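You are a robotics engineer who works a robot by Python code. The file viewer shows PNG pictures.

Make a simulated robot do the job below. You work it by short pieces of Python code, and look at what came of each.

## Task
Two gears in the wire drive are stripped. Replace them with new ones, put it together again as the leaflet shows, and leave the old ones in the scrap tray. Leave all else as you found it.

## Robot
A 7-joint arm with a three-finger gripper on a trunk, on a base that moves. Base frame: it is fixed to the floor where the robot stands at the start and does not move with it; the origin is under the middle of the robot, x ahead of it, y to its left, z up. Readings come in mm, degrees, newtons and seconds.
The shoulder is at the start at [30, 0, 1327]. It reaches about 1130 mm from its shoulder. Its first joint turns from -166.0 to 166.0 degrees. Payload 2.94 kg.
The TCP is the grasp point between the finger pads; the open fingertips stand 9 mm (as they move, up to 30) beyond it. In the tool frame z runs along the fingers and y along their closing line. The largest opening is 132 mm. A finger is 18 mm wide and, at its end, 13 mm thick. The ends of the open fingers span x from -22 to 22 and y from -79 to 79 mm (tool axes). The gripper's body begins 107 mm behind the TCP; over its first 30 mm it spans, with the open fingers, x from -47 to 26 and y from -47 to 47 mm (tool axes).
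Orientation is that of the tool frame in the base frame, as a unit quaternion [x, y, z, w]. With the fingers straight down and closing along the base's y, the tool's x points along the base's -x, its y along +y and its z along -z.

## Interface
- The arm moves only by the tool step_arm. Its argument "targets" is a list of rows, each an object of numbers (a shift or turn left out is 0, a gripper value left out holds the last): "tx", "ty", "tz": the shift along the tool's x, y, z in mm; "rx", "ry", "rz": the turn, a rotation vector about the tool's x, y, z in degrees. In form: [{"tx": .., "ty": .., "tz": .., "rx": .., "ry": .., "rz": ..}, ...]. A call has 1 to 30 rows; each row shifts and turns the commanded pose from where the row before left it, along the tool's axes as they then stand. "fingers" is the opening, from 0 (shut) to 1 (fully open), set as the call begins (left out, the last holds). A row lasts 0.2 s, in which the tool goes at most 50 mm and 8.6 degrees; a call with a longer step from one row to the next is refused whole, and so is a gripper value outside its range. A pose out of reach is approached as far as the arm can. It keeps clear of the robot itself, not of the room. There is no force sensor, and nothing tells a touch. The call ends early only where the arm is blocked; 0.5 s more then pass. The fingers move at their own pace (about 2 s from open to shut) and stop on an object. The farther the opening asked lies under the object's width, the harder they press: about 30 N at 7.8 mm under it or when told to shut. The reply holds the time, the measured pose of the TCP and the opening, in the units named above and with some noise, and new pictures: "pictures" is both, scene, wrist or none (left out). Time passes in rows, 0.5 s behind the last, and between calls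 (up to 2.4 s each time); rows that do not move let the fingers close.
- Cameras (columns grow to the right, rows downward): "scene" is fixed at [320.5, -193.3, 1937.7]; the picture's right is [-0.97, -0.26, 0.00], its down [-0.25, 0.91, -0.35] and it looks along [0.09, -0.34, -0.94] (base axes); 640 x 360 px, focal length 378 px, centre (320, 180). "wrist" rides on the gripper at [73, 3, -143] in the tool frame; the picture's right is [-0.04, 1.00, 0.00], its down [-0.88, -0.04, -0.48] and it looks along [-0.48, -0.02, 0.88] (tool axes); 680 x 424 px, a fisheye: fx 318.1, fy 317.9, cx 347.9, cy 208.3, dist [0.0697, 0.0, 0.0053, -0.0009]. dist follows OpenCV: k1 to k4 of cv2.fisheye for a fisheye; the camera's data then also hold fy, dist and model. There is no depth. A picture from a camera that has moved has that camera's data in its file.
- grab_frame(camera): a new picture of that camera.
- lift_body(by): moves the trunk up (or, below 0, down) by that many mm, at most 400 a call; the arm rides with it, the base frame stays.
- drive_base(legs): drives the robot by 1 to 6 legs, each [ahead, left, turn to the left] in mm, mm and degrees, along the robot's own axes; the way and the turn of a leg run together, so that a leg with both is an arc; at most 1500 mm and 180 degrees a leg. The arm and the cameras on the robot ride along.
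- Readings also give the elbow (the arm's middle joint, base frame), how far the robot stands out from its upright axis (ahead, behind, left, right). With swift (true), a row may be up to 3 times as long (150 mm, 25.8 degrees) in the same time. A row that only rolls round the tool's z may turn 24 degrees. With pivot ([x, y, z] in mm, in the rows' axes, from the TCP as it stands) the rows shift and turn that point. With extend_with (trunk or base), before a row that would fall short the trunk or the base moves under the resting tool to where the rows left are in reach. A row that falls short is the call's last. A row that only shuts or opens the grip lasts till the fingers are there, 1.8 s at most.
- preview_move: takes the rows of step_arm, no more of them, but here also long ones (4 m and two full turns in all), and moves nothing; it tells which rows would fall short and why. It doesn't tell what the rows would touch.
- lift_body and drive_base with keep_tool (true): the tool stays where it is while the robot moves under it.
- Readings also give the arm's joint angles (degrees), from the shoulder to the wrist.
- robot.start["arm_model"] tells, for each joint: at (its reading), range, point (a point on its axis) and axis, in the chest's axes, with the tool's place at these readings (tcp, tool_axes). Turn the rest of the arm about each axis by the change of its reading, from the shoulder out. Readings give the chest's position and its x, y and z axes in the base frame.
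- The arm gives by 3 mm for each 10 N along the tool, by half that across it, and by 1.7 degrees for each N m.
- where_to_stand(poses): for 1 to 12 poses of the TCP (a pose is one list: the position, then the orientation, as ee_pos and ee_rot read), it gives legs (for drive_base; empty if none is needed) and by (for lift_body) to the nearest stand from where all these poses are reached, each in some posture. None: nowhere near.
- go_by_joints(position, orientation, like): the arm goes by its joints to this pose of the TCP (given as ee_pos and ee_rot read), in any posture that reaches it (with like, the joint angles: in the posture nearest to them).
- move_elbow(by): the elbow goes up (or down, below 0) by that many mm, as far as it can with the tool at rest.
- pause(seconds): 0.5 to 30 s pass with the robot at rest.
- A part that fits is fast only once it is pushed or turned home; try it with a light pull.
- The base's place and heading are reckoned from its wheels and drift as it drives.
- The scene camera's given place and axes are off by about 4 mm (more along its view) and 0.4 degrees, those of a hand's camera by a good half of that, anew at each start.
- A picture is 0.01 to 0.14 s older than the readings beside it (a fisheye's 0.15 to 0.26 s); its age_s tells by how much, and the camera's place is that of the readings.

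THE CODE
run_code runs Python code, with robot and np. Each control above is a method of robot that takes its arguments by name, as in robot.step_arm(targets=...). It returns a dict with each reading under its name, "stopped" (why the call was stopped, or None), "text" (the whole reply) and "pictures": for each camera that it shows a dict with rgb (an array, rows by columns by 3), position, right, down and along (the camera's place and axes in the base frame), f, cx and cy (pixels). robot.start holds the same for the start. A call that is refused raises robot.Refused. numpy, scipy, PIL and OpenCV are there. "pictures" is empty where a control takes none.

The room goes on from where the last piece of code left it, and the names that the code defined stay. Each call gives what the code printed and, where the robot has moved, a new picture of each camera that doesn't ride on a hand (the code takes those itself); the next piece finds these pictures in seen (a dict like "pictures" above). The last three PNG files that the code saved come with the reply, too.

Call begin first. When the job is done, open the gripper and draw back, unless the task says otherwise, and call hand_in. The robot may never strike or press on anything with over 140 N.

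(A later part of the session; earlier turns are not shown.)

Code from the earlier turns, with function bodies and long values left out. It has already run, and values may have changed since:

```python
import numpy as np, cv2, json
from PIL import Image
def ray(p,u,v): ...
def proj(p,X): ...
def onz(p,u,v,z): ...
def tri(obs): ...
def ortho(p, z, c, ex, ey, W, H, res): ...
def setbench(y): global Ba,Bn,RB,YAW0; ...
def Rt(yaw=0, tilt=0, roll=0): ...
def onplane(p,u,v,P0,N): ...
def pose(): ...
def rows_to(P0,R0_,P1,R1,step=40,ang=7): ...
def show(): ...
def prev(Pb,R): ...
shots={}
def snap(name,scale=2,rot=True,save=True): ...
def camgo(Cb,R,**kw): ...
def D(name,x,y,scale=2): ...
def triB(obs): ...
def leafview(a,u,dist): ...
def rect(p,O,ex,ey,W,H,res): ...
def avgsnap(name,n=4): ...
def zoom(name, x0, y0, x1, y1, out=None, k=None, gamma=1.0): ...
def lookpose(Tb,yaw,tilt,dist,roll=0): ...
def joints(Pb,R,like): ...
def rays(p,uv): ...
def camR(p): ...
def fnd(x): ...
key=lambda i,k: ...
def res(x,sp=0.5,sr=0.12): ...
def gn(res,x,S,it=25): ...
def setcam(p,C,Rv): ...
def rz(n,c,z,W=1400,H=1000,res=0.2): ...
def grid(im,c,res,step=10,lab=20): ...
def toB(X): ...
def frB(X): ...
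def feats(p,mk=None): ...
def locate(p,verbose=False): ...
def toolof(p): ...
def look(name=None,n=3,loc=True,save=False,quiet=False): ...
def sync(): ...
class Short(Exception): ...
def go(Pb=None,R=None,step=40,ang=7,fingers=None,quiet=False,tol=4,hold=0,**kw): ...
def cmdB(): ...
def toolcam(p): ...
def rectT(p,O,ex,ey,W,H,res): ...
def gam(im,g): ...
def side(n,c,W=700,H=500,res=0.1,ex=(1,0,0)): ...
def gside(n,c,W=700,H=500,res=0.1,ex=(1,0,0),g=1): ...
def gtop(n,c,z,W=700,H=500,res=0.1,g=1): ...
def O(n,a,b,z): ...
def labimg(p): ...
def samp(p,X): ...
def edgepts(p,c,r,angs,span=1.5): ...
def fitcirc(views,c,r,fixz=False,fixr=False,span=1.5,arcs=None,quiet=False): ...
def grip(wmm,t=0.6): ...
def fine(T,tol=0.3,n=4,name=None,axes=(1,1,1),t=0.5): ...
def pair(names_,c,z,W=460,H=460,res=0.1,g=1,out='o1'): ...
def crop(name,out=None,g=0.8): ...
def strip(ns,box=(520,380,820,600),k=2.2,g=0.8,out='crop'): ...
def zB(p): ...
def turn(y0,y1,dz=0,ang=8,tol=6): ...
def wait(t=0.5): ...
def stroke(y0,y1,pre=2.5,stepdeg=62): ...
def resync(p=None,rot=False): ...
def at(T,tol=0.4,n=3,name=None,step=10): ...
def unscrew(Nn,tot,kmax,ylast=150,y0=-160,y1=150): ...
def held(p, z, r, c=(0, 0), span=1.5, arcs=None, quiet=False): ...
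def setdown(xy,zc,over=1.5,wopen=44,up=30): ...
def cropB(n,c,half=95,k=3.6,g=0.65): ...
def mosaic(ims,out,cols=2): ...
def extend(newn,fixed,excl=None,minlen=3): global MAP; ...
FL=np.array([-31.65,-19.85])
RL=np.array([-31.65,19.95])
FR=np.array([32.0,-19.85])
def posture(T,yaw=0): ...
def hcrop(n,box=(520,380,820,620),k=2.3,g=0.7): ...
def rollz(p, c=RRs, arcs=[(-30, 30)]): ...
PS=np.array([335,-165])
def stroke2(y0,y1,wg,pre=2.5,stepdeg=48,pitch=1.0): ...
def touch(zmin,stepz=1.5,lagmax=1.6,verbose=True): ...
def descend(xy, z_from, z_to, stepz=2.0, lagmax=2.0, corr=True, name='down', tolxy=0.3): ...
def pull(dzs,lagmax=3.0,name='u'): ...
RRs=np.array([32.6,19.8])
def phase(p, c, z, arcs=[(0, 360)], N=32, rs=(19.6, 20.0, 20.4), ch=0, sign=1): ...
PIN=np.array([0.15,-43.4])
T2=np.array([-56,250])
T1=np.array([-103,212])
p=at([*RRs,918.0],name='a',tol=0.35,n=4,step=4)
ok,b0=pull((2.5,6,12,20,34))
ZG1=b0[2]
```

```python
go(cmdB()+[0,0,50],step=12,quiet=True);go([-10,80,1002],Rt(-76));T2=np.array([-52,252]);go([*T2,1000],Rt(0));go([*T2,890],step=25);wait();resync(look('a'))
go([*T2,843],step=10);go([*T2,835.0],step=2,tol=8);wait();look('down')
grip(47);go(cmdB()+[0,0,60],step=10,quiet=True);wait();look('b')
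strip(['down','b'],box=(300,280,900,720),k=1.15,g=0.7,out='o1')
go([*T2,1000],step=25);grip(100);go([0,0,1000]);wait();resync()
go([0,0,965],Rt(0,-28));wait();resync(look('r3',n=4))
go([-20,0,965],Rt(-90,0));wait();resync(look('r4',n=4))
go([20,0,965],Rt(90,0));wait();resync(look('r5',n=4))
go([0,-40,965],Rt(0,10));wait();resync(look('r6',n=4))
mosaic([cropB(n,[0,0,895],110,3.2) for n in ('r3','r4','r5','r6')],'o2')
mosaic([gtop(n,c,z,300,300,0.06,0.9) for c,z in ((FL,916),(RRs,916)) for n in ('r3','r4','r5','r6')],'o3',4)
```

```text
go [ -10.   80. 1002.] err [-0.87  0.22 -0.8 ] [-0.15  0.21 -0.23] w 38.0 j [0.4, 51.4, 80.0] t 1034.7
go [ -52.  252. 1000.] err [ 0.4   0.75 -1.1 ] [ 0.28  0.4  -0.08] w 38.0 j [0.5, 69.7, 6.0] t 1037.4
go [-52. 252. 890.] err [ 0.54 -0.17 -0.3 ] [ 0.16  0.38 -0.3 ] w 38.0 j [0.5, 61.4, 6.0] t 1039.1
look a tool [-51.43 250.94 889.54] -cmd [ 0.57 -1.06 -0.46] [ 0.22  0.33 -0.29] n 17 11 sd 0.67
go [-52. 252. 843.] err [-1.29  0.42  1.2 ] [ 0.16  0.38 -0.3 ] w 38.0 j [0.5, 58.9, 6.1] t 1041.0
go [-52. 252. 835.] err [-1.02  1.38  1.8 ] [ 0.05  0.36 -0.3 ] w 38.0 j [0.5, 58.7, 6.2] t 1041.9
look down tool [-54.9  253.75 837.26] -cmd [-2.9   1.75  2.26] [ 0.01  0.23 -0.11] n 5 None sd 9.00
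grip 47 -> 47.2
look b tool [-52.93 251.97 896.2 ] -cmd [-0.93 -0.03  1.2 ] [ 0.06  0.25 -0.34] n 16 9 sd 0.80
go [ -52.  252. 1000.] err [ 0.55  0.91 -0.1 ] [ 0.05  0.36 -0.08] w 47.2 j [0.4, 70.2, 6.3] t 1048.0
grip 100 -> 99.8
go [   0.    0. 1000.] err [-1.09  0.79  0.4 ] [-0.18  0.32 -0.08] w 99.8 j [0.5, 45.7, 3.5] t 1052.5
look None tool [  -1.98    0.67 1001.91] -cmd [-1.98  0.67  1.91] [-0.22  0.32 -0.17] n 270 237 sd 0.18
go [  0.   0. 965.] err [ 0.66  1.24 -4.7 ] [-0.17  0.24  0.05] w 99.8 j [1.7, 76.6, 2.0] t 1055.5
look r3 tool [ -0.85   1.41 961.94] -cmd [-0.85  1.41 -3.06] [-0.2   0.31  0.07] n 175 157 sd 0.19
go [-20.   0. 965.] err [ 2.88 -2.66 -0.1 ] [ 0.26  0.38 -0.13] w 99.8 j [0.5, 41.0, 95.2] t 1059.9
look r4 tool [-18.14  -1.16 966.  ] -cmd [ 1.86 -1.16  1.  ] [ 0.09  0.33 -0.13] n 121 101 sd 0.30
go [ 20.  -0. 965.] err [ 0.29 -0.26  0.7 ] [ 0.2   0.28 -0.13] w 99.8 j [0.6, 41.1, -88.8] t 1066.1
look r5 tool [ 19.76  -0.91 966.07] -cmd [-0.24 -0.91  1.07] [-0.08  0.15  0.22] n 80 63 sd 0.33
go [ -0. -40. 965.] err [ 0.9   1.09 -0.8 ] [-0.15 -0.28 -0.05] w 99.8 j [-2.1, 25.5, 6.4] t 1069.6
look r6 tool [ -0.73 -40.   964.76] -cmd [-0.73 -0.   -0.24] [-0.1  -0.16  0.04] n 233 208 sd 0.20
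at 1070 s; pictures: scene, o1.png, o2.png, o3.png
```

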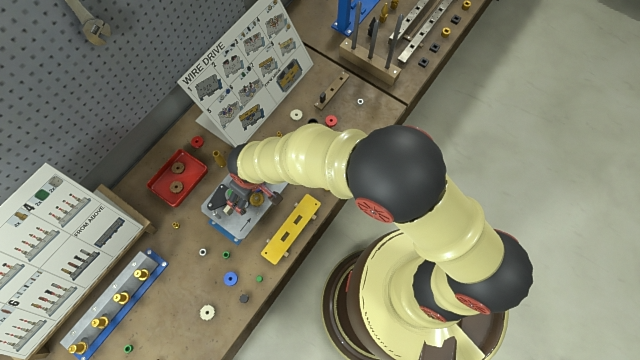

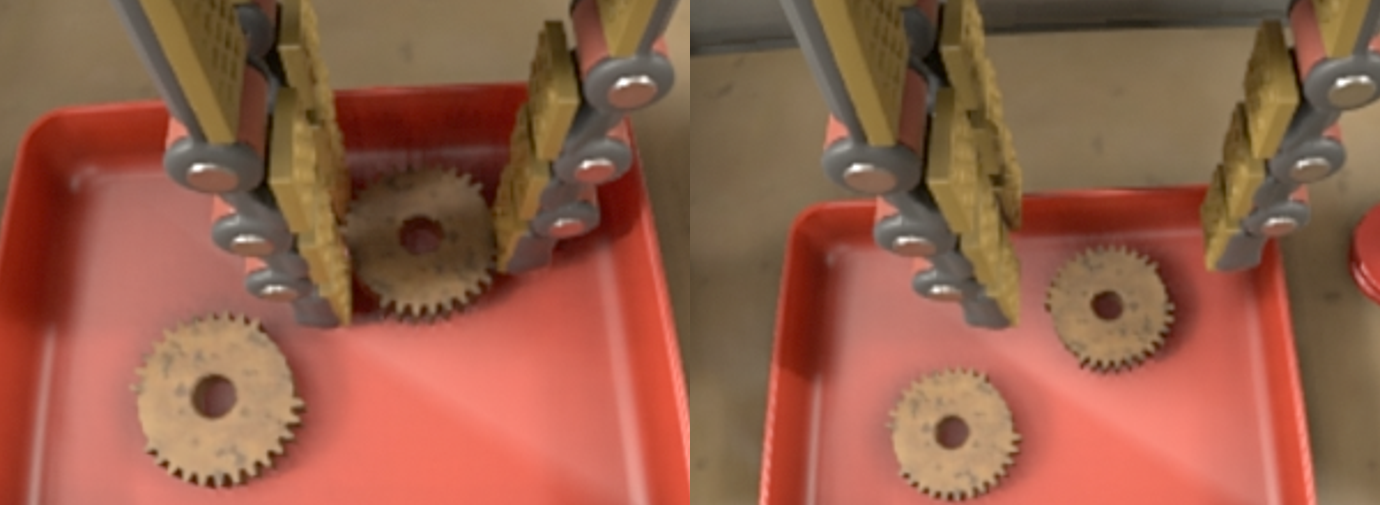

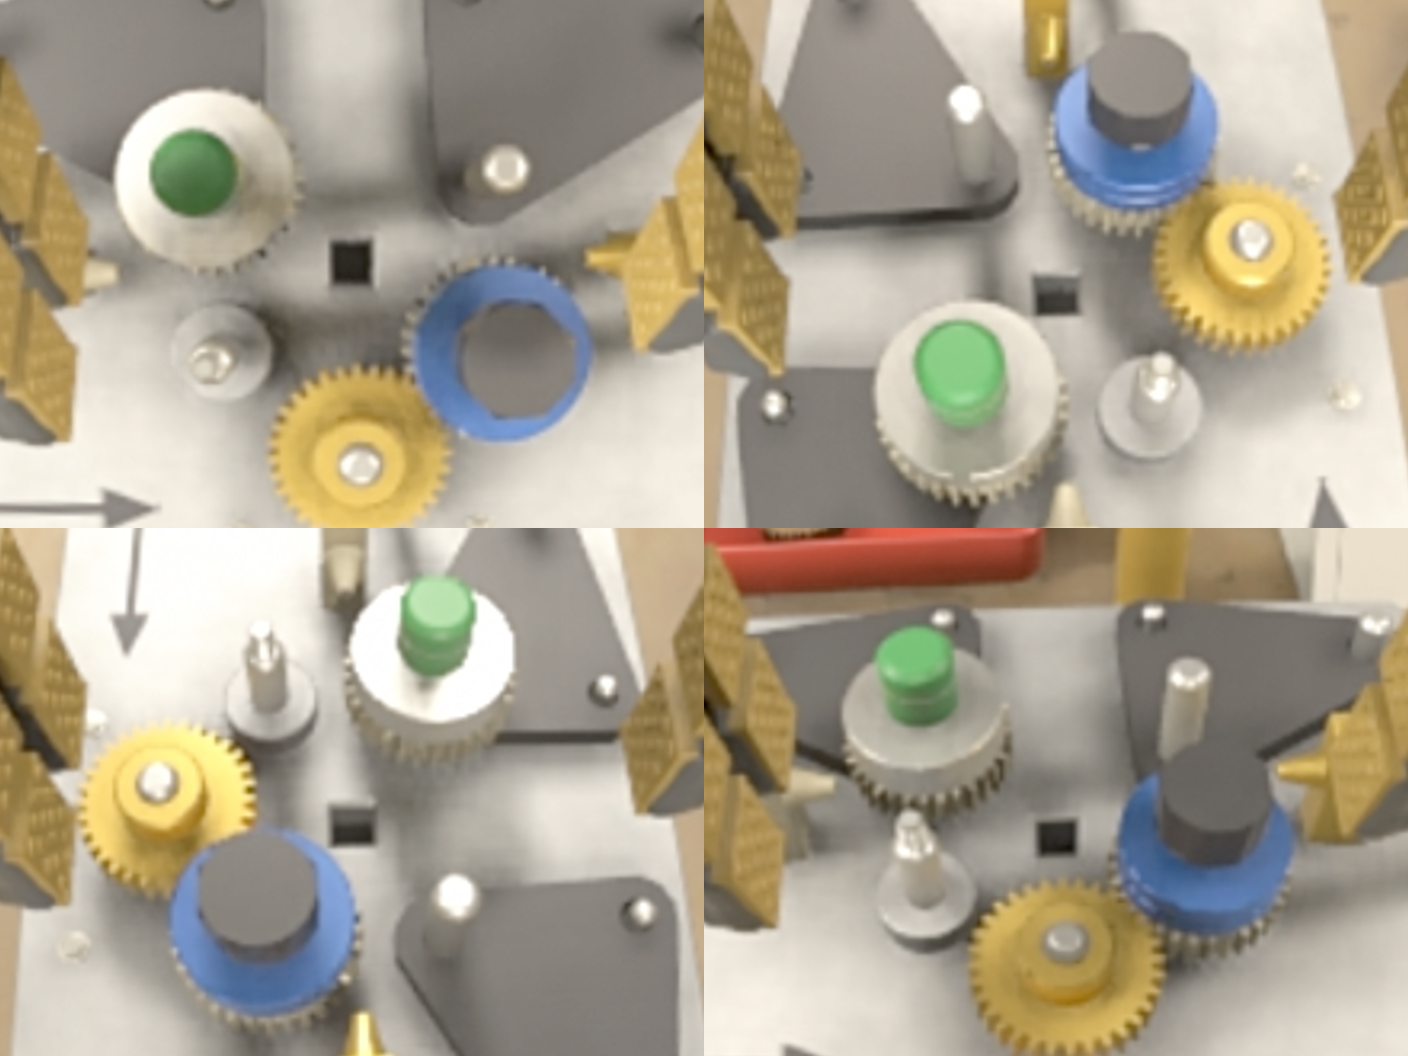

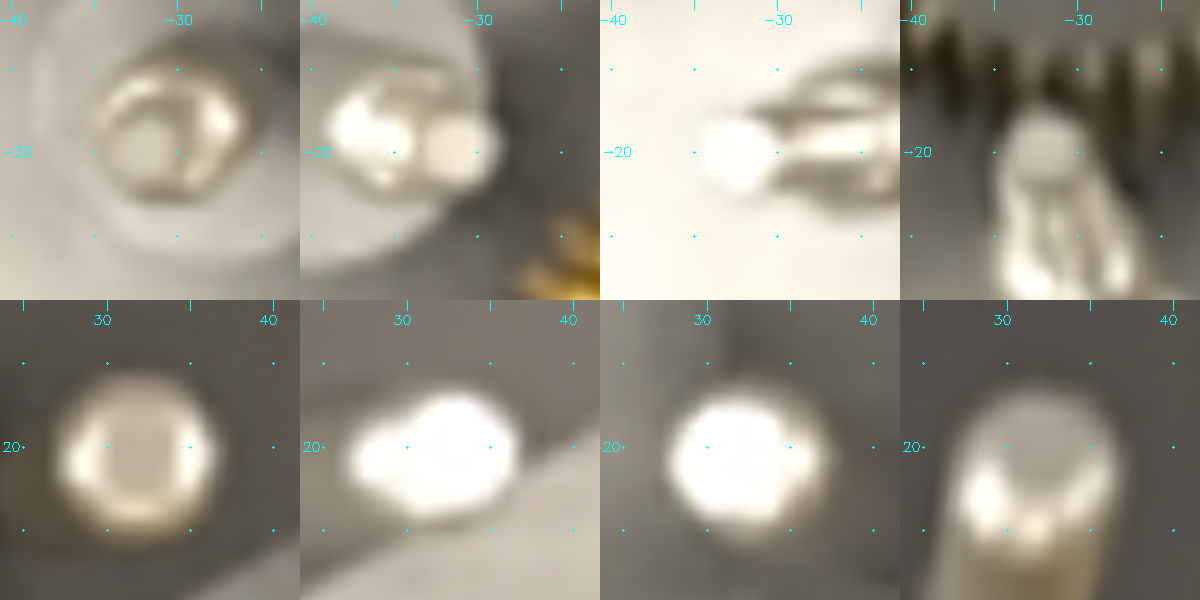

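```python
FL=np.array([-31.7,-19.8]);RRs=np.array([32.0,19.7])
go([0,-40,1000],Rt(0));grip(132)
for n,T,y,t in [('l0',[-220,-150,960],0,0),('l1',[-325,-115,920],0,-22),('l2',[-330,-125,890],0,0),('l3',[-300,-130,900],60,0),('l4',[-300,-120,900],-50,0),('l5',[-210,-170,880],0,0),('l6',[-210,-140,900],10,-20)]:
    if n=='l0': go([-220,-150,1000],quiet=True)
    go(T,Rt(y,t),quiet=True);wait(0.6);resync(look(n,n=4,save=n in('l1',)))
go([-300,-120,950],Rt(0,0),quiet=True)
extend(['l%d'%i for i in range(7)],['c0','c1','c3','e8','e9','q0','h0','q7','q12'],excl=lambda b:(abs(b[0])<125 and abs(b[1])<70 and b[2]>884) or (b[1]<-80 and b[0]>-365 and b[2]>804.5))
G1,_=fitcirc(['l1','l2','l3','l4'],[-328,-113,811],5.3,span=4)
G1,_=fitcirc(['l1','l2','l3','l4'],G1,5.3,span=1)
print(phase(shots['l1'],G1[:2],G1[2],[(0,120),(120,240),(240,360)]))
pair(['l1','l2','l3'],G1[:2],G1[2],W=480,H=480,out='o1')
```

```text
go [  -0.  -40. 1000.] err [ 0.54  0.63 -0.1 ] [ 0.05  0.36 -0.08] w 99.8 j [0.6, 42.3, 3.2] t 1070.9
grip 132 -> 131.9
look l0 tool [-220.01 -148.74  959.78] -cmd [-0.01  1.26 -0.22] [-0.02  0.16  0.04] n 105 90 sd 0.45
look l1 tool [-323.89 -114.46  920.16] -cmd [1.11 0.54 0.16] [ 0.06 -0.09  0.25] n 20 18 sd 0.65
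look l2 tool [-330.13 -124.93  890.41] -cmd [-0.13  0.07  0.41] [-0.09 -0.14 -0.06] n 48 41 sd 0.58
look l3 tool [-300.38 -131.03  900.57] -cmd [-0.38 -1.03  0.57] [-0.07 -0.01 -0.23] n 34 25 sd 0.63
look l4 tool [-299.88 -119.8   901.32] -cmd [0.12 0.2  1.32] [-0.12 -0.08  0.21] n 34 21 sd 0.49
look l5 tool [-209.72 -170.06  880.04] -cmd [ 0.28 -0.06  0.04] [0.07 0.29 0.26] n 44 39 sd 0.43
look l6 tool [-210.52 -139.81  899.76] -cmd [-0.52  0.19 -0.24] [0.13 0.35 0.14] n 30 28 sd 0.49
tracks 123 med px 0.1703813951937276
[[ 0.01 -0.03 -0.    0.07  0.24  0.02]
 [ 0.01 -0.02  0.01  0.11  0.22  0.36]
 [ 0.06 -0.    0.01  0.03 -0.16  0.19]
 [ 0.    0.   -0.03 -0.1  -0.09  0.14]
 [-0.   -0.    0.07 -0.22 -0.17  0.06]
 [-0.    0.01  0.01 -0.15  0.02 -0.02]
 [-0.03  0.01  0.02  0.    0.05 -0.11]]
added 52 1022
circle [-329.19 -114.35  810.7 ] r 4.95 med 0.11 290
circle [-329.19 -114.35  810.69] r 4.94 med 0.10 285
(10.949041791083722, [(11.01, 13.4), (10.39, 14.1), (0.16, 15.4)])
at 1094 s; pictures: scene, l1.png, o1.png
```

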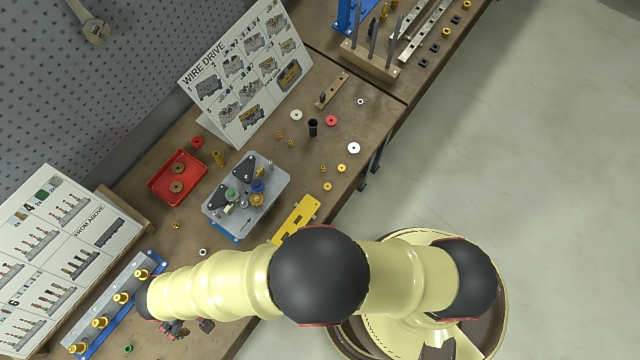

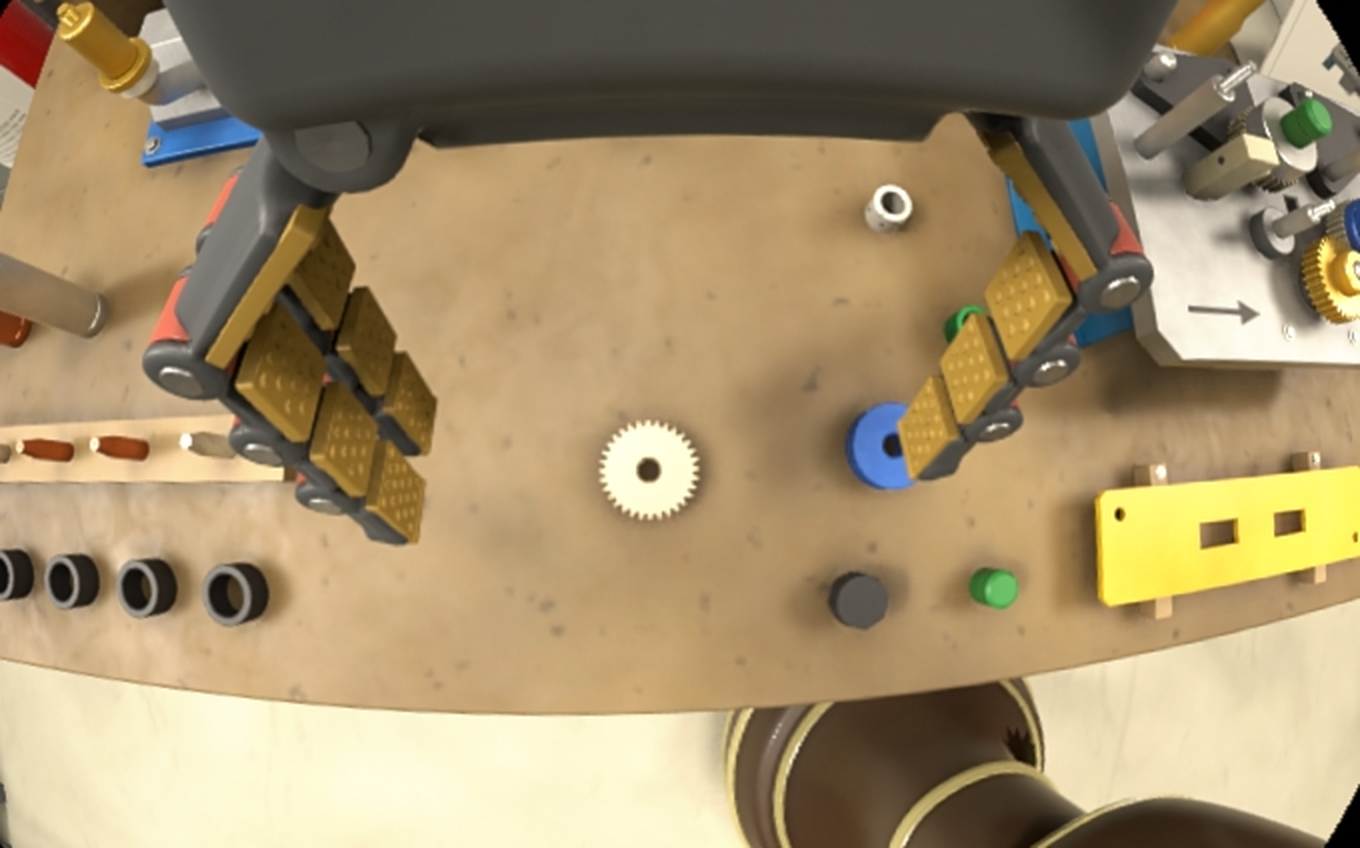

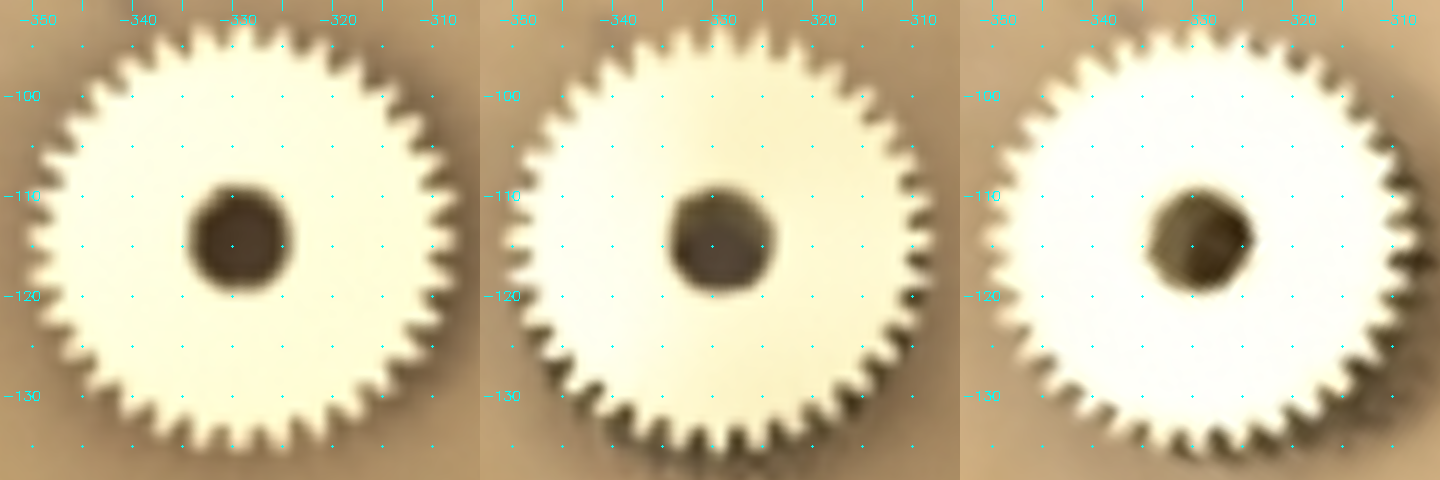

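```python
def pick(c,ztop,r,depth,yaw,wopen,wgrip,hover=22,arcs=None,span=1.5):
    c=np.array(c[:2],float);zt=ztop+depth
    grip(wopen);go([*c,max(cmdB()[2],zt+60)],Rt(yaw),quiet=True);go([*c,zt+hover],step=20,quiet=True)
    for zz,nit in ((zt+hover,2),(zt,4)):
        go([*cmdB()[:2],cmdB()[2]+(zz-(zt+hover))],step=6,quiet=True)
        for i in range(nit):
            wait();p=look('pk',n=2,quiet=True);cc,rr=fitcirc(['pk'],[*c,ztop],r,fixz=True,span=span,arcs=arcs,quiet=True);t=toB(p['tool'][0])
            e=np.array([cc[0]-t[0],cc[1]-t[1],zz-t[2]]);print('  pick err',e,'r %.2f'%rr,cc[:2]-c,p.get('nin'))
            assert np.abs(e).max()<5
            if np.abs(e[:2]).max()<0.45 and abs(e[2])<0.7:break
            if i<nit-1 or zz>zt: go(cmdB()+0.8*e,step=3,quiet=True)
    grip(wgrip);p=look('pk0',n=2);return zB(p)-ztop
dep=pick(G1,810.7,5.0,22.3,5.2,50,28);print('depth',dep)
go(cmdB()+[0,0,40],step=8,quiet=True);wait();p=look('a',n=3);h,_=held(p,dep,5.0)
strip(['pk','a'],box=(500,360,840,640),k=2,g=0.9)
```

```text
grip 50 -> 50.2
  pick err [-0.76  0.48 -0.21] r 5.27 [0.01 0.22] 27
  pick err [ 0.39 -0.18  0.5 ] r 5.19 [0.12 0.08] 24
  pick err [-0.23  0.46  0.11] r 5.29 [-0.07  0.07] 23
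  pick err [-0.28  0.51  0.05] r 5.30 [-0.03  0.21] 20
  pick err [ 0.   -0.68 -0.3 ] r 5.25 [-0.14  0.12] 24
  pick err [ 0.69 -0.51  0.49] r 5.21 [-0.19  0.07] 23
grip 28 -> 38.1
look pk0 tool [-329.81 -114.4   832.85] -cmd [ 0.4  -0.66  0.13] [-0.07  0.05  0.26] n 25 23 sd 0.35
depth 22.14723316929644
look a tool [-329.84 -114.58  872.71] -cmd [ 0.36 -0.84 -0.01] [-0.13  0.12  0.27] n 37 33 sd 0.34
held x 0.17 y 0.51 r 5.35
at 1109 s; pictures: scene, crop.png
```

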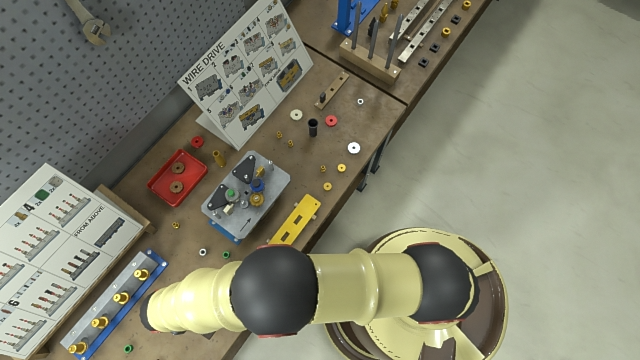

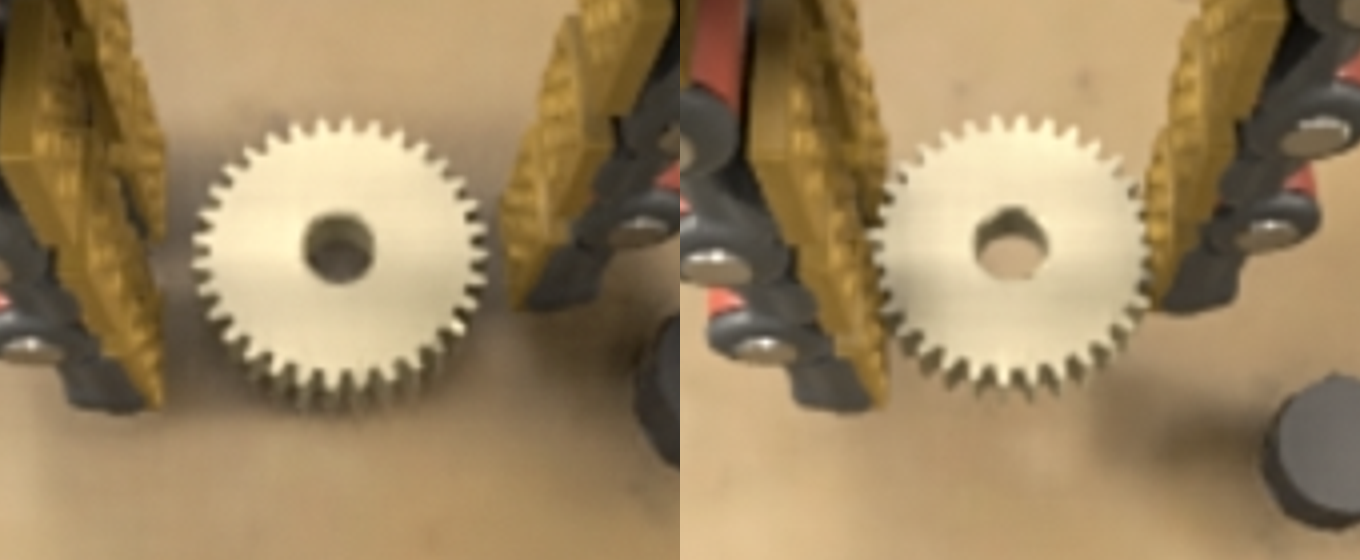

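```python
def tcp_for(xy,h,yaw):
    v=(Rt(yaw)@np.array([h[0],h[1],0]))@RB
    return np.array(xy)-v[:2]
go([*G1[:2],1005],step=30,quiet=True);xy=tcp_for(FL,h,28);go([*xy,1000],Rt(28));wait();resync()
at([*xy,965],n=2);at([*xy,953],n=3,name='a')
p,lag=descend(xy,951,913,stepz=3.0,lagmax=1.8)
strip(['a','down'],box=(460,300,880,720),k=1.65,g=0.8)
```

```text
go [ -31.33  -19.41 1000.  ] err [ 0.7   1.11 -2.6 ] [-0.09  0.46 -0.1 ] w 38.1 j [0.5, 43.8, -21.3] t 1112.6
look None tool [-30.98 -19.31 999.12] -cmd [ 0.34  0.1  -0.88] [-0.    0.32 -0.08] n 276 258 sd 0.25
  fine err [ 0.13  0.94 -0.54] n 245 sd 0.23
  fine err [-0.12 -0.61  0.28] n 234 sd 0.22
  fine err [ 0.75  0.01 -0.19] n 220 sd 0.23
  fine err [-0.96  0.22  0.45] n 228 sd 0.22
  fine err [ 0.19 -0.36  0.02] n 228 sd 0.22
  start [-31.8  -19.33 951.52] off 0.52
  z 948.67 lag 0.15 [-0.06  0.43] 229 w 38.1
  z 945.29 lag -0.23 [0.71 0.  ] 226 w 38.1
  z 942.66 lag 0.14 [0.1  0.08] 240 w 38.1
  z 939.02 lag -0.50 [-0.17 -0.13] 229 w 38.1
  z 937.17 lag 0.65 [0.15 0.23] 224 w 38.1
  z 932.29 lag -1.23 [ 0.   -0.21] 201 w 38.1
  z 930.40 lag -0.12 [-0.05 -0.26] 199 w 38.1
  z 927.85 lag 0.33 [ 0.11 -0.34] 208 w 38.1
  z 924.87 lag 0.35 [-0.25 -0.02] 197 w 38.1
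  z 921.75 lag 0.23 [-0.35 -0.08] 188 w 38.1
  z 918.59 lag 0.07 [-0.27 -0.05] 180 w 38.1
  z 916.39 lag 0.87 [-0.37 -0.16] 184 w 38.1
  z 916.38 lag 3.86 [-0.34 -0.11] 183 w 38.1
at 1137 s; pictures: scene, crop.png
```

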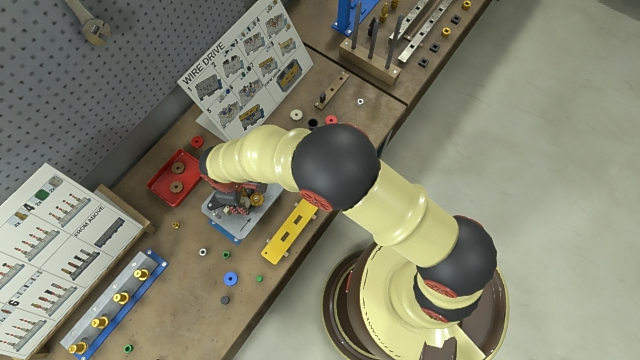

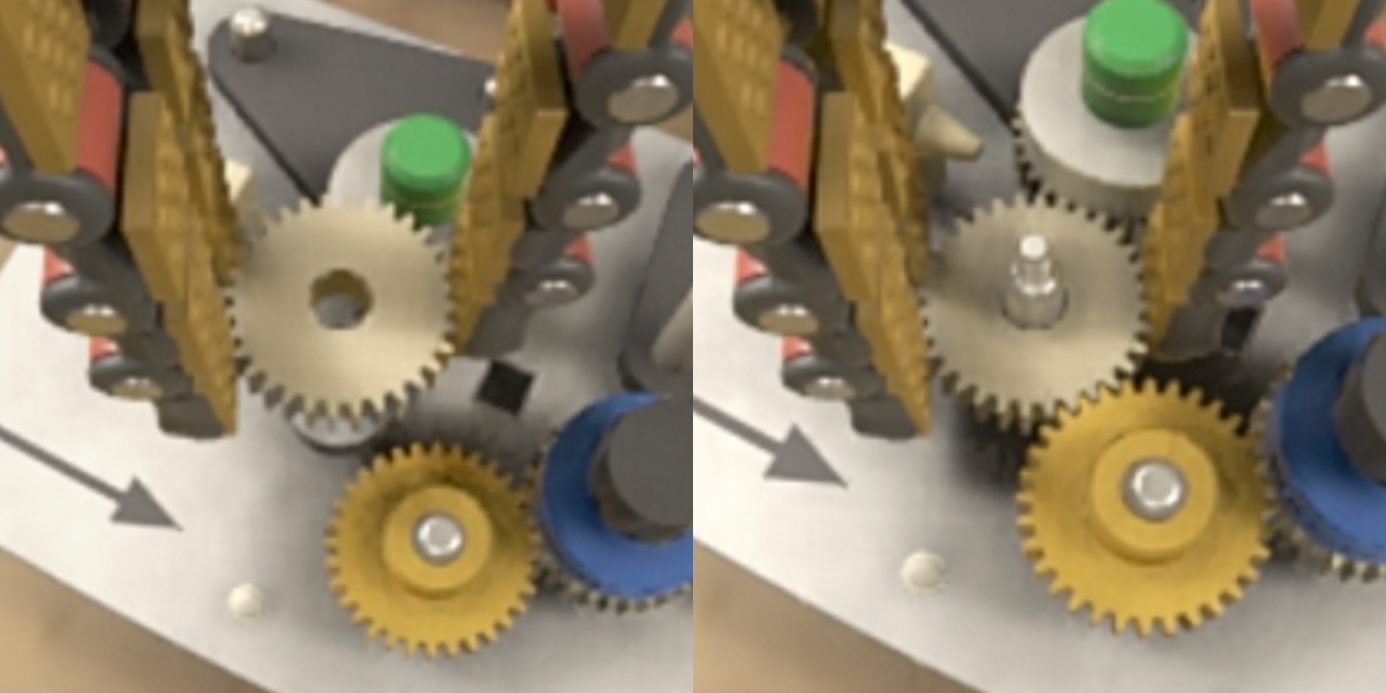

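```python
go(cmdB()+[0,0,2.5],step=1.5,quiet=True);wait();p=look('a',n=6)
print('FL',phase(p,FL,894.4,[(100,160),(230,300)],ch=0))
print('pin',phase(p,PIN,894.4,[(60,120),(170,260),(260,350)],ch=0),phase(shots['r3'],PIN,894.4,[(60,120),(120,170)],ch=0))
print('RL',phase(p,RL,894.4,[(200,260)],rs=(20.3,20.6)),phase(shots['r6'],RL,894.4,[(230,310)],rs=(20.3,20.6)),phase(shots['r4'],RL,894.4,[(130,230)],rs=(20.3,20.6)))
print('FR',phase(shots['r3'],FR,894.4,[(80,130),(130,190)],rs=(20.3,20.6)),phase(shots['r6'],FR,894.4,[(250,320)],rs=(20.3,20.6)))
Image.fromarray(grid(gam(rz('a',(-20,-20),894.4,1200,1200,0.06),0.8),(-20,-20),0.06,10,10)).save('o1.png')
```

```text
look a tool [-31.55 -19.55 916.4 ] -cmd [-0.29 -0.52  1.9 ] [-0.11  0.34 -0.05] n 216 196 sd 0.22
FL (9.97961107161565, [(10.47, 14.2), (9.64, 17.4)])
pin (11.149237630783606, [(0.17, 24.1), (0.87, 11.8), (10.27, 18.2)]) (0.9972792962997378, [(0.7, 12.0), (1.35, 12.2)])
RL (10.725203682873003, [(10.73, 15.0)]) (10.131048810925563, [(10.13, 12.1)]) (10.592355552397565, [(10.59, 9.8)])
FR (11.04587767619556, [(10.9, 3.7), (11.17, 3.6)]) (0.155042595260655, [(0.16, 8.1)])
at 1138 s; pictures: scene, o1.png
```

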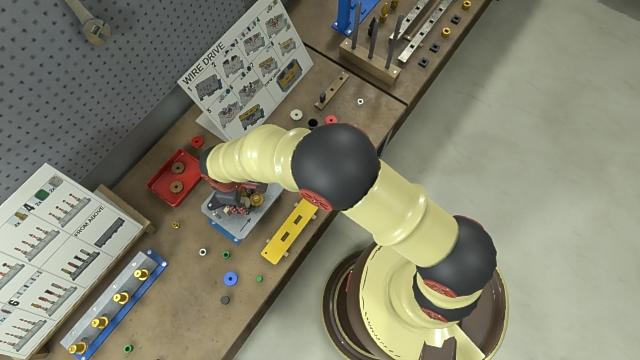

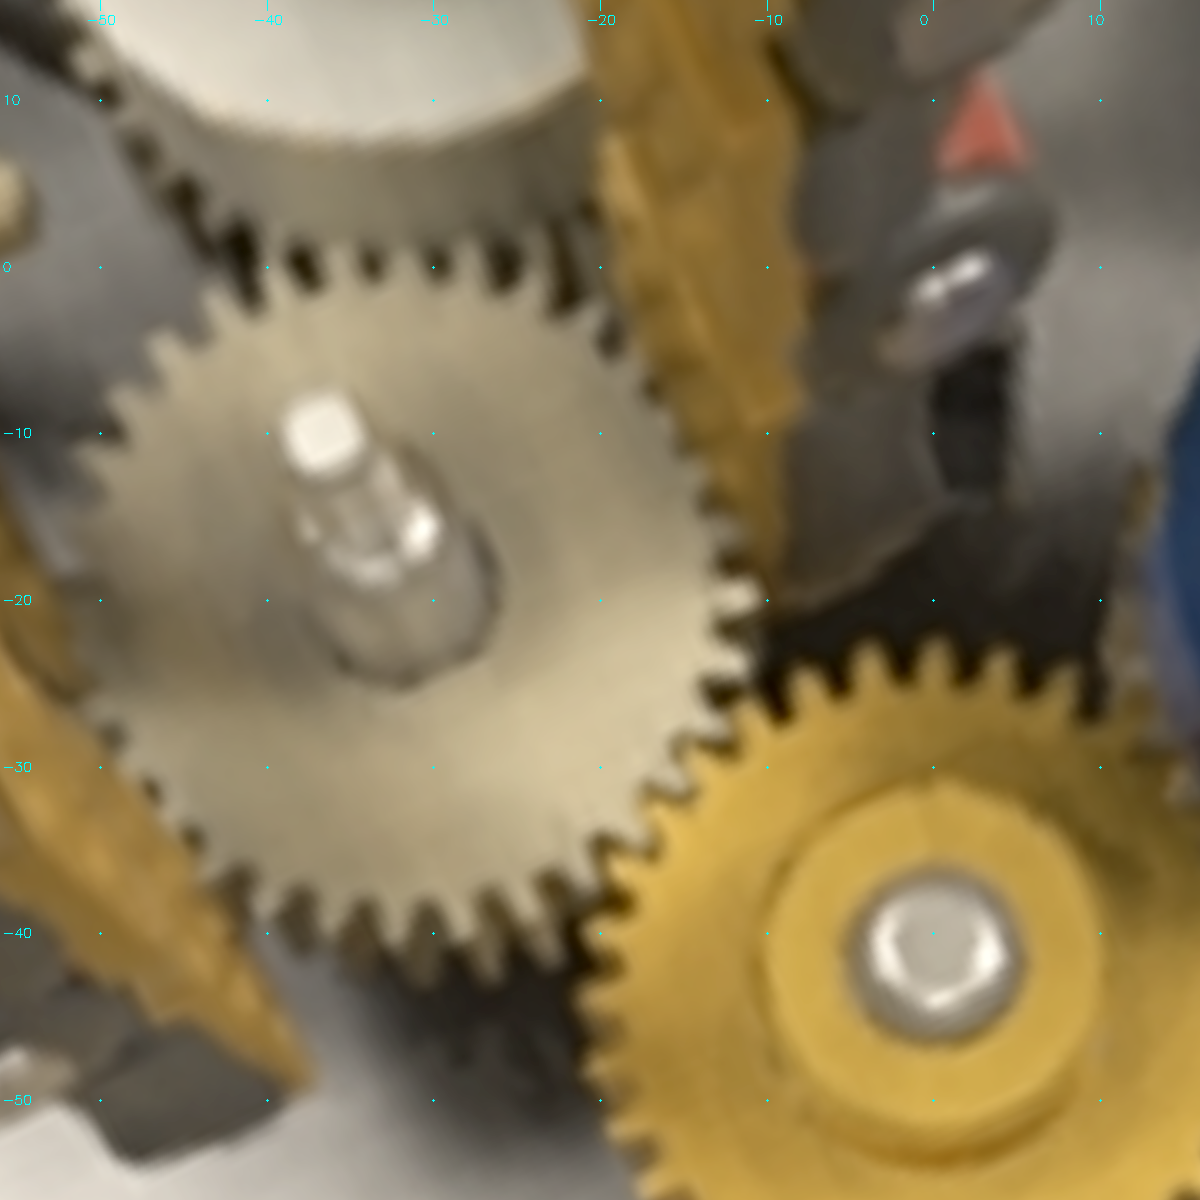

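```python
grip(47);go(cmdB()+[0,0,30],step=5,quiet=True);go(cmdB()+[0,0,55],step=15,quiet=True);wait();look('b')
go([324,55,1000],Rt(0.6));wait();resync(look('c'))
G2,_=fitcirc(['s0','s2','s3','s4','c'],[324.1,62,811],5.2,span=1.2)
dep=pick(G2,G2[2],5.2,22.3,0.6,50,28);print('depth',dep)
go(cmdB()+[0,0,40],step=8,quiet=True);wait();p=look('a',n=3);h,_=held(p,dep,5.2)
strip(['pk','a'],box=(500,360,840,640),k=2,g=0.9)
```

```text
grip 47 -> 47.2
look b tool [-31.57 -18.53 999.73] -cmd [-0.31  0.5   0.23] [-0.21  0.32 -0.06] n 285 269 sd 0.25
go [ 324.   55. 1000.] err [0.53 0.45 0.  ] [-0.11 -0.02  0.02] w 47.2 j [0.0, 54.3, -26.1] t 1145.7
look c tool [324.31  55.32 999.28] -cmd [ 0.31  0.32 -0.72] [-0.18 -0.03  0.03] n 95 77 sd 0.41
circle [324.02  61.8  811.11] r 4.84 med 0.20 350
grip 50 -> 50.6
  pick err [ 2.34 -0.08 -0.61] r 5.26 [0.29 0.01] 26
  pick err [ 0.41 -0.11 -0.36] r 5.01 [ 0.24 -0.11] 30
  pick err [-0.53  0.26 -0.67] r 5.17 [ 0.21 -0.09] 30
  pick err [0.56 0.21 0.6 ] r 5.14 [ 0.03 -0.04] 28
  pick err [ 0.33  0.32 -0.34] r 5.18 [ 0.1  -0.14] 28
grip 28 -> 38.1
look pk0 tool [323.86  61.98 833.86] -cmd [-2.06 -0.15  0.99] [-0.18  0.14  0.05] n 38 29 sd 0.31
depth 22.750765375882906
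look a tool [324.62  61.71 873.21] -cmd [-1.29 -0.41  0.34] [-0.16  0.16  0.07] n 43 33 sd 0.35
held x 0.27 y -0.03 r 5.81
at 1160 s; pictures: scene, crop.png
```

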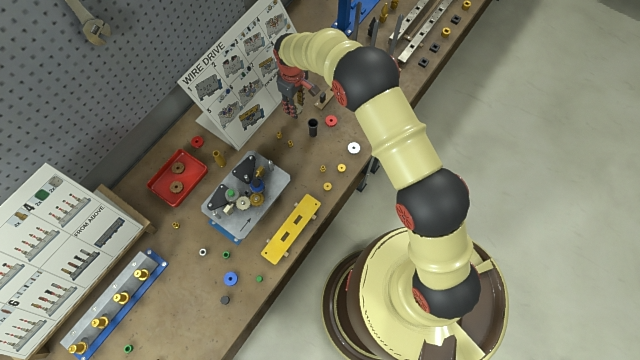

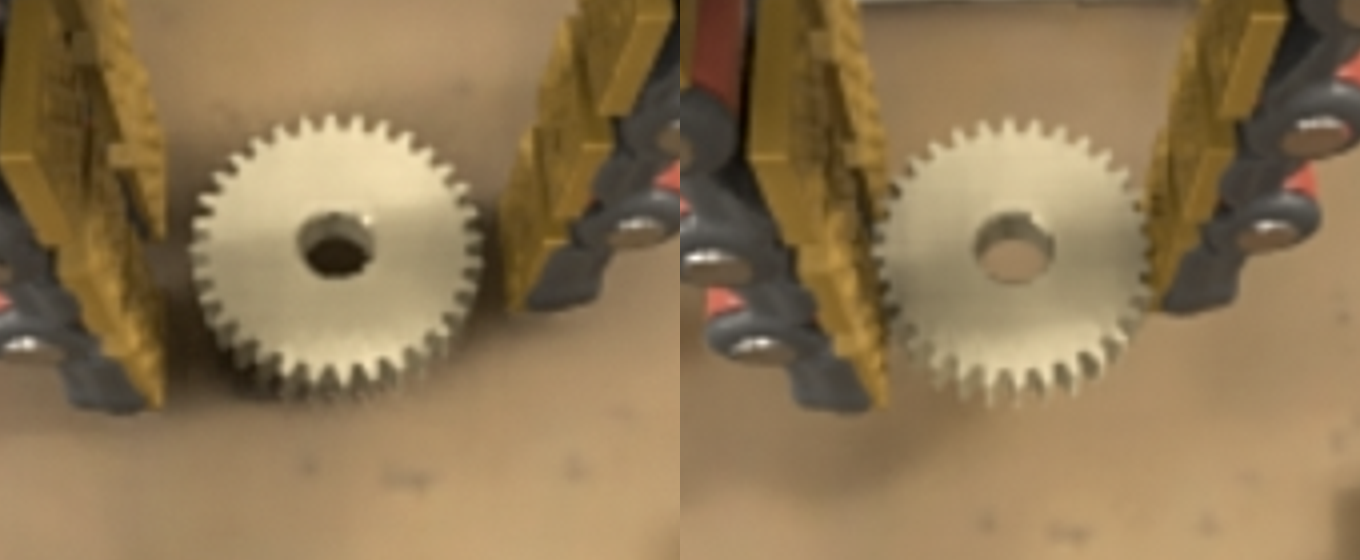

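```python
h=np.array([0.27,0.15])
go([324,55,1005],step=30,quiet=True);go([150,10,1005],Rt(-70),quiet=True);xy=tcp_for(RRs,h,-152);go([*xy,1000],Rt(-152));wait();resync()
at([*xy,965],n=2);at([*xy,954],n=3,name='a')
p,lag=descend(xy,952,914,stepz=2.5,lagmax=1.8)
strip(['a','down'],box=(460,300,880,720),k=1.65,g=0.8)
```

```text
go [  31.99   19.39 1000.  ] err [1.05 0.21 1.2 ] [0.02 0.51 0.01] w 38.1 j [0.6, 46.3, 151.8] t 1167.2
look None tool [  31.66   20.34 1001.36] -cmd [-0.33  0.95  1.36] [-0.15  0.36  0.06] n 236 206 sd 0.31
  fine err [ 0.22  0.61 -0.55] n 147 sd 0.33
  fine err [ 0.14 -0.44  0.27] n 146 sd 0.32
  fine err [ 0.25 -0.34 -0.39] n 130 sd 0.32
  start [ 31.71  19.39 951.83] off -0.17
  z 948.87 lag -0.46 [-0.24 -0.19] 114 w 38.1
  z 946.68 lag -0.15 [ 0.15 -0.04] 124 w 38.1
  z 943.47 lag -0.86 [ 0.21 -0.24] 107 w 38.1
  z 941.36 lag -0.47 [ 0.39 -0.15] 105 w 38.1
  z 938.45 lag -0.88 [ 0.29 -0.24] 106 w 38.1
  z 936.40 lag -0.43 [ 0.32 -0.23] 110 w 38.1
  z 933.66 lag -0.67 [-0.06 -0.17] 93 w 38.1
  z 931.67 lag -0.16 [-0.29  0.24] 95 w 38.1
  z 928.64 lag -0.69 [-0.12 -0.06] 88 w 38.1
  z 926.65 lag -0.18 [0.04 0.13] 85 w 38.1
  z 924.13 lag -0.20 [ 0.08 -0.04] 79 w 38.1
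  z 922.02 lag 0.19 [ 0.05 -0.  ] 85 w 38.1
  z 919.29 lag -0.04 [0.07 0.36] 78 w 38.1
  z 917.39 lag 0.56 [-0.03  0.11] 75 w 38.1
  z 917.25 lag 2.92 [0.05 0.29] 80 w 38.1
at 1191 s; pictures: scene, crop.png
```

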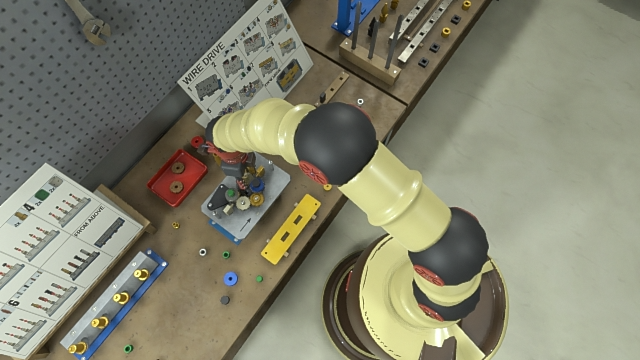

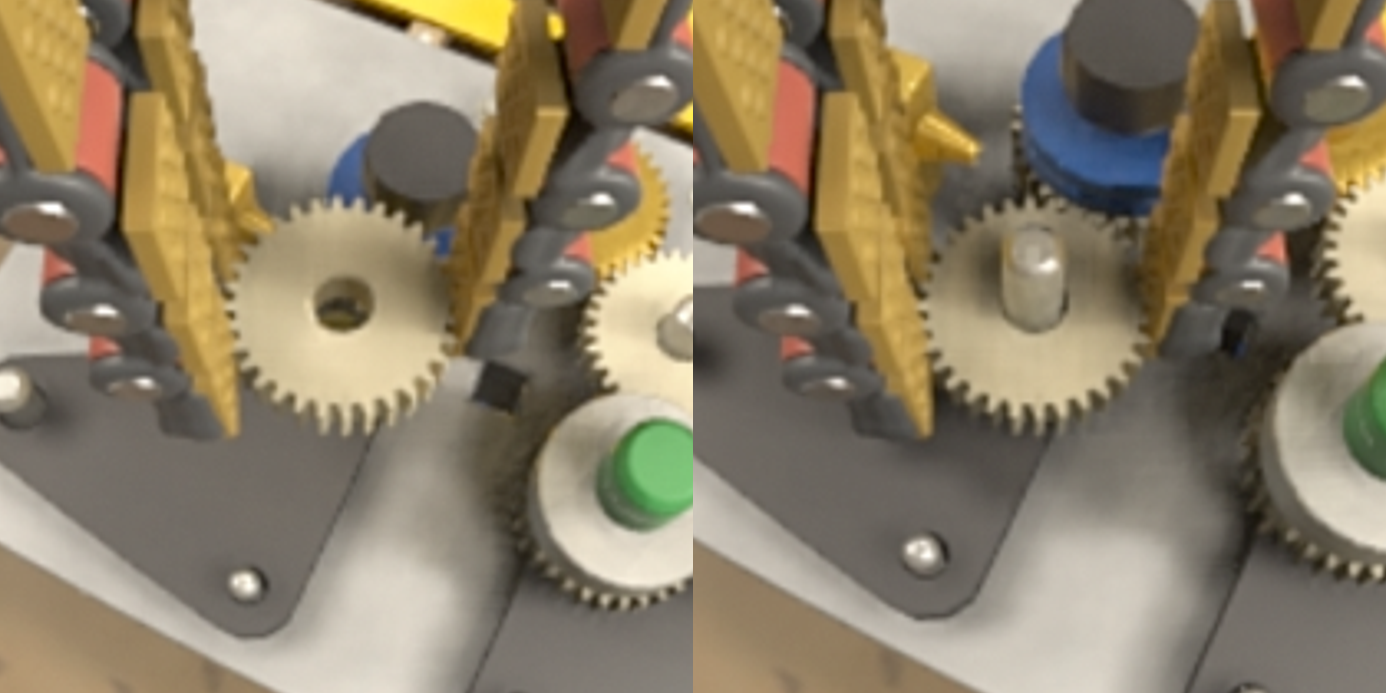

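```python
go(cmdB()+[0,0,2.5],step=1.5,quiet=True);grip(47);go(cmdB()+[0,0,30],step=5,quiet=True);go(cmdB()+[0,0,55],step=15,quiet=True);wait();look('b')
c_,_=fitcirc(['b'],[*RRs,894.4],5.2,fixz=True,arcs=[(-80,80)])
go([150,-60,1005],Rt(-76),quiet=True);go([*PS,1000],Rt(0),quiet=True);grip(110)
for n,T,y,t in [('p0',[300,-150,900],0,0),('p1',[230,-165,880],0,0),('p2',[290,-150,900],0,-20),('p3',[270,-160,890],-60,0),('p4',[280,-160,890],60,0),('p5',[180,-170,880],0,0)]:
    go(T,Rt(y,t),quiet=True,step=30);wait(0.6);resync(look(n,n=4,save=n in('p0',)))
extend(['p%d'%i for i in range(6)],['c0','c1','n0','m0','s0','s2','s5','h0','h1','q0'],excl=lambda b:(abs(b[0])<125 and abs(b[1])<70 and b[2]>884) or (b[1]<-140 and b[2]>804.5) or np.hypot(b[0]-325,b[1]-60)<28)
PSc,_=fitcirc(['p0','p2','p3','p4'],[334.4,-164.7,812.7],19.45,span=2)
N1,_=fitcirc(['p1','p2','p3','p5'],[174.6,-172.5,814.7],3.2,span=2)
N2,_=fitcirc(['p0','p1','p2','p3','p4'],[253,-173,814.7],3.2,span=2)
```

```text
grip 47 -> 47.0
look b tool [  31.79   19.79 1001.88] -cmd [ 0.52  0.05 -0.12] [-0.16  0.29  0.07] n 252 212 sd 0.30
circle [ 31.82  19.13 894.4 ] r 6.00 med 0.11 34
grip 110 -> 110.3
look p0 tool [ 299.01 -150.29  899.03] -cmd [-0.99 -0.29 -0.97] [0.09 0.26 0.35] n 22 17 sd 0.69
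look p1 tool [ 229.85 -164.97  880.18] -cmd [-0.15  0.03  0.18] [0.04 0.19 0.34] n 22 17 sd 0.57
look p2 tool [ 290.87 -148.61  900.1 ] -cmd [0.87 1.39 0.1 ] [-0.03  0.23  0.11] n 21 19 sd 0.60
look p3 tool [ 269.72 -160.81  890.04] -cmd [-0.28 -0.81  0.04] [-0.15  0.32  0.14] n 118 100 sd 0.47
look p4 tool [ 280.31 -160.9   890.37] -cmd [ 0.31 -0.9   0.37] [-0.31  0.14  0.01] n 108 88 sd 0.38
look p5 tool [ 179.55 -169.29  878.58] -cmd [-0.45  0.71 -1.42] [-0.27  0.19  0.05] n 28 22 sd 0.53
tracks 167 med px 0.1537919708051481
[[ 0.04  0.01 -0.02  0.11 -0.02  0.  ]
 [-0.03  0.02 -0.   -0.3   0.12  0.05]
 [-0.04  0.01  0.04 -0.22  0.09 -0.02]
 [-0.02  0.02  0.03 -0.16  0.17 -0.01]
 [-0.   -0.    0.02  0.05  0.1   0.09]
 [ 0.04  0.05 -0.01 -0.08 -0.19  0.43]]
added 67 1089
circle [ 334.25 -165.21  813.  ] r 19.26 med 0.10 290
circle [ 174.62 -172.25  814.81] r 2.96 med 0.10 290
circle [ 252.34 -172.83  815.62] r 2.91 med 0.10 362
at 1220 s; pictures: scene, p0.png
```

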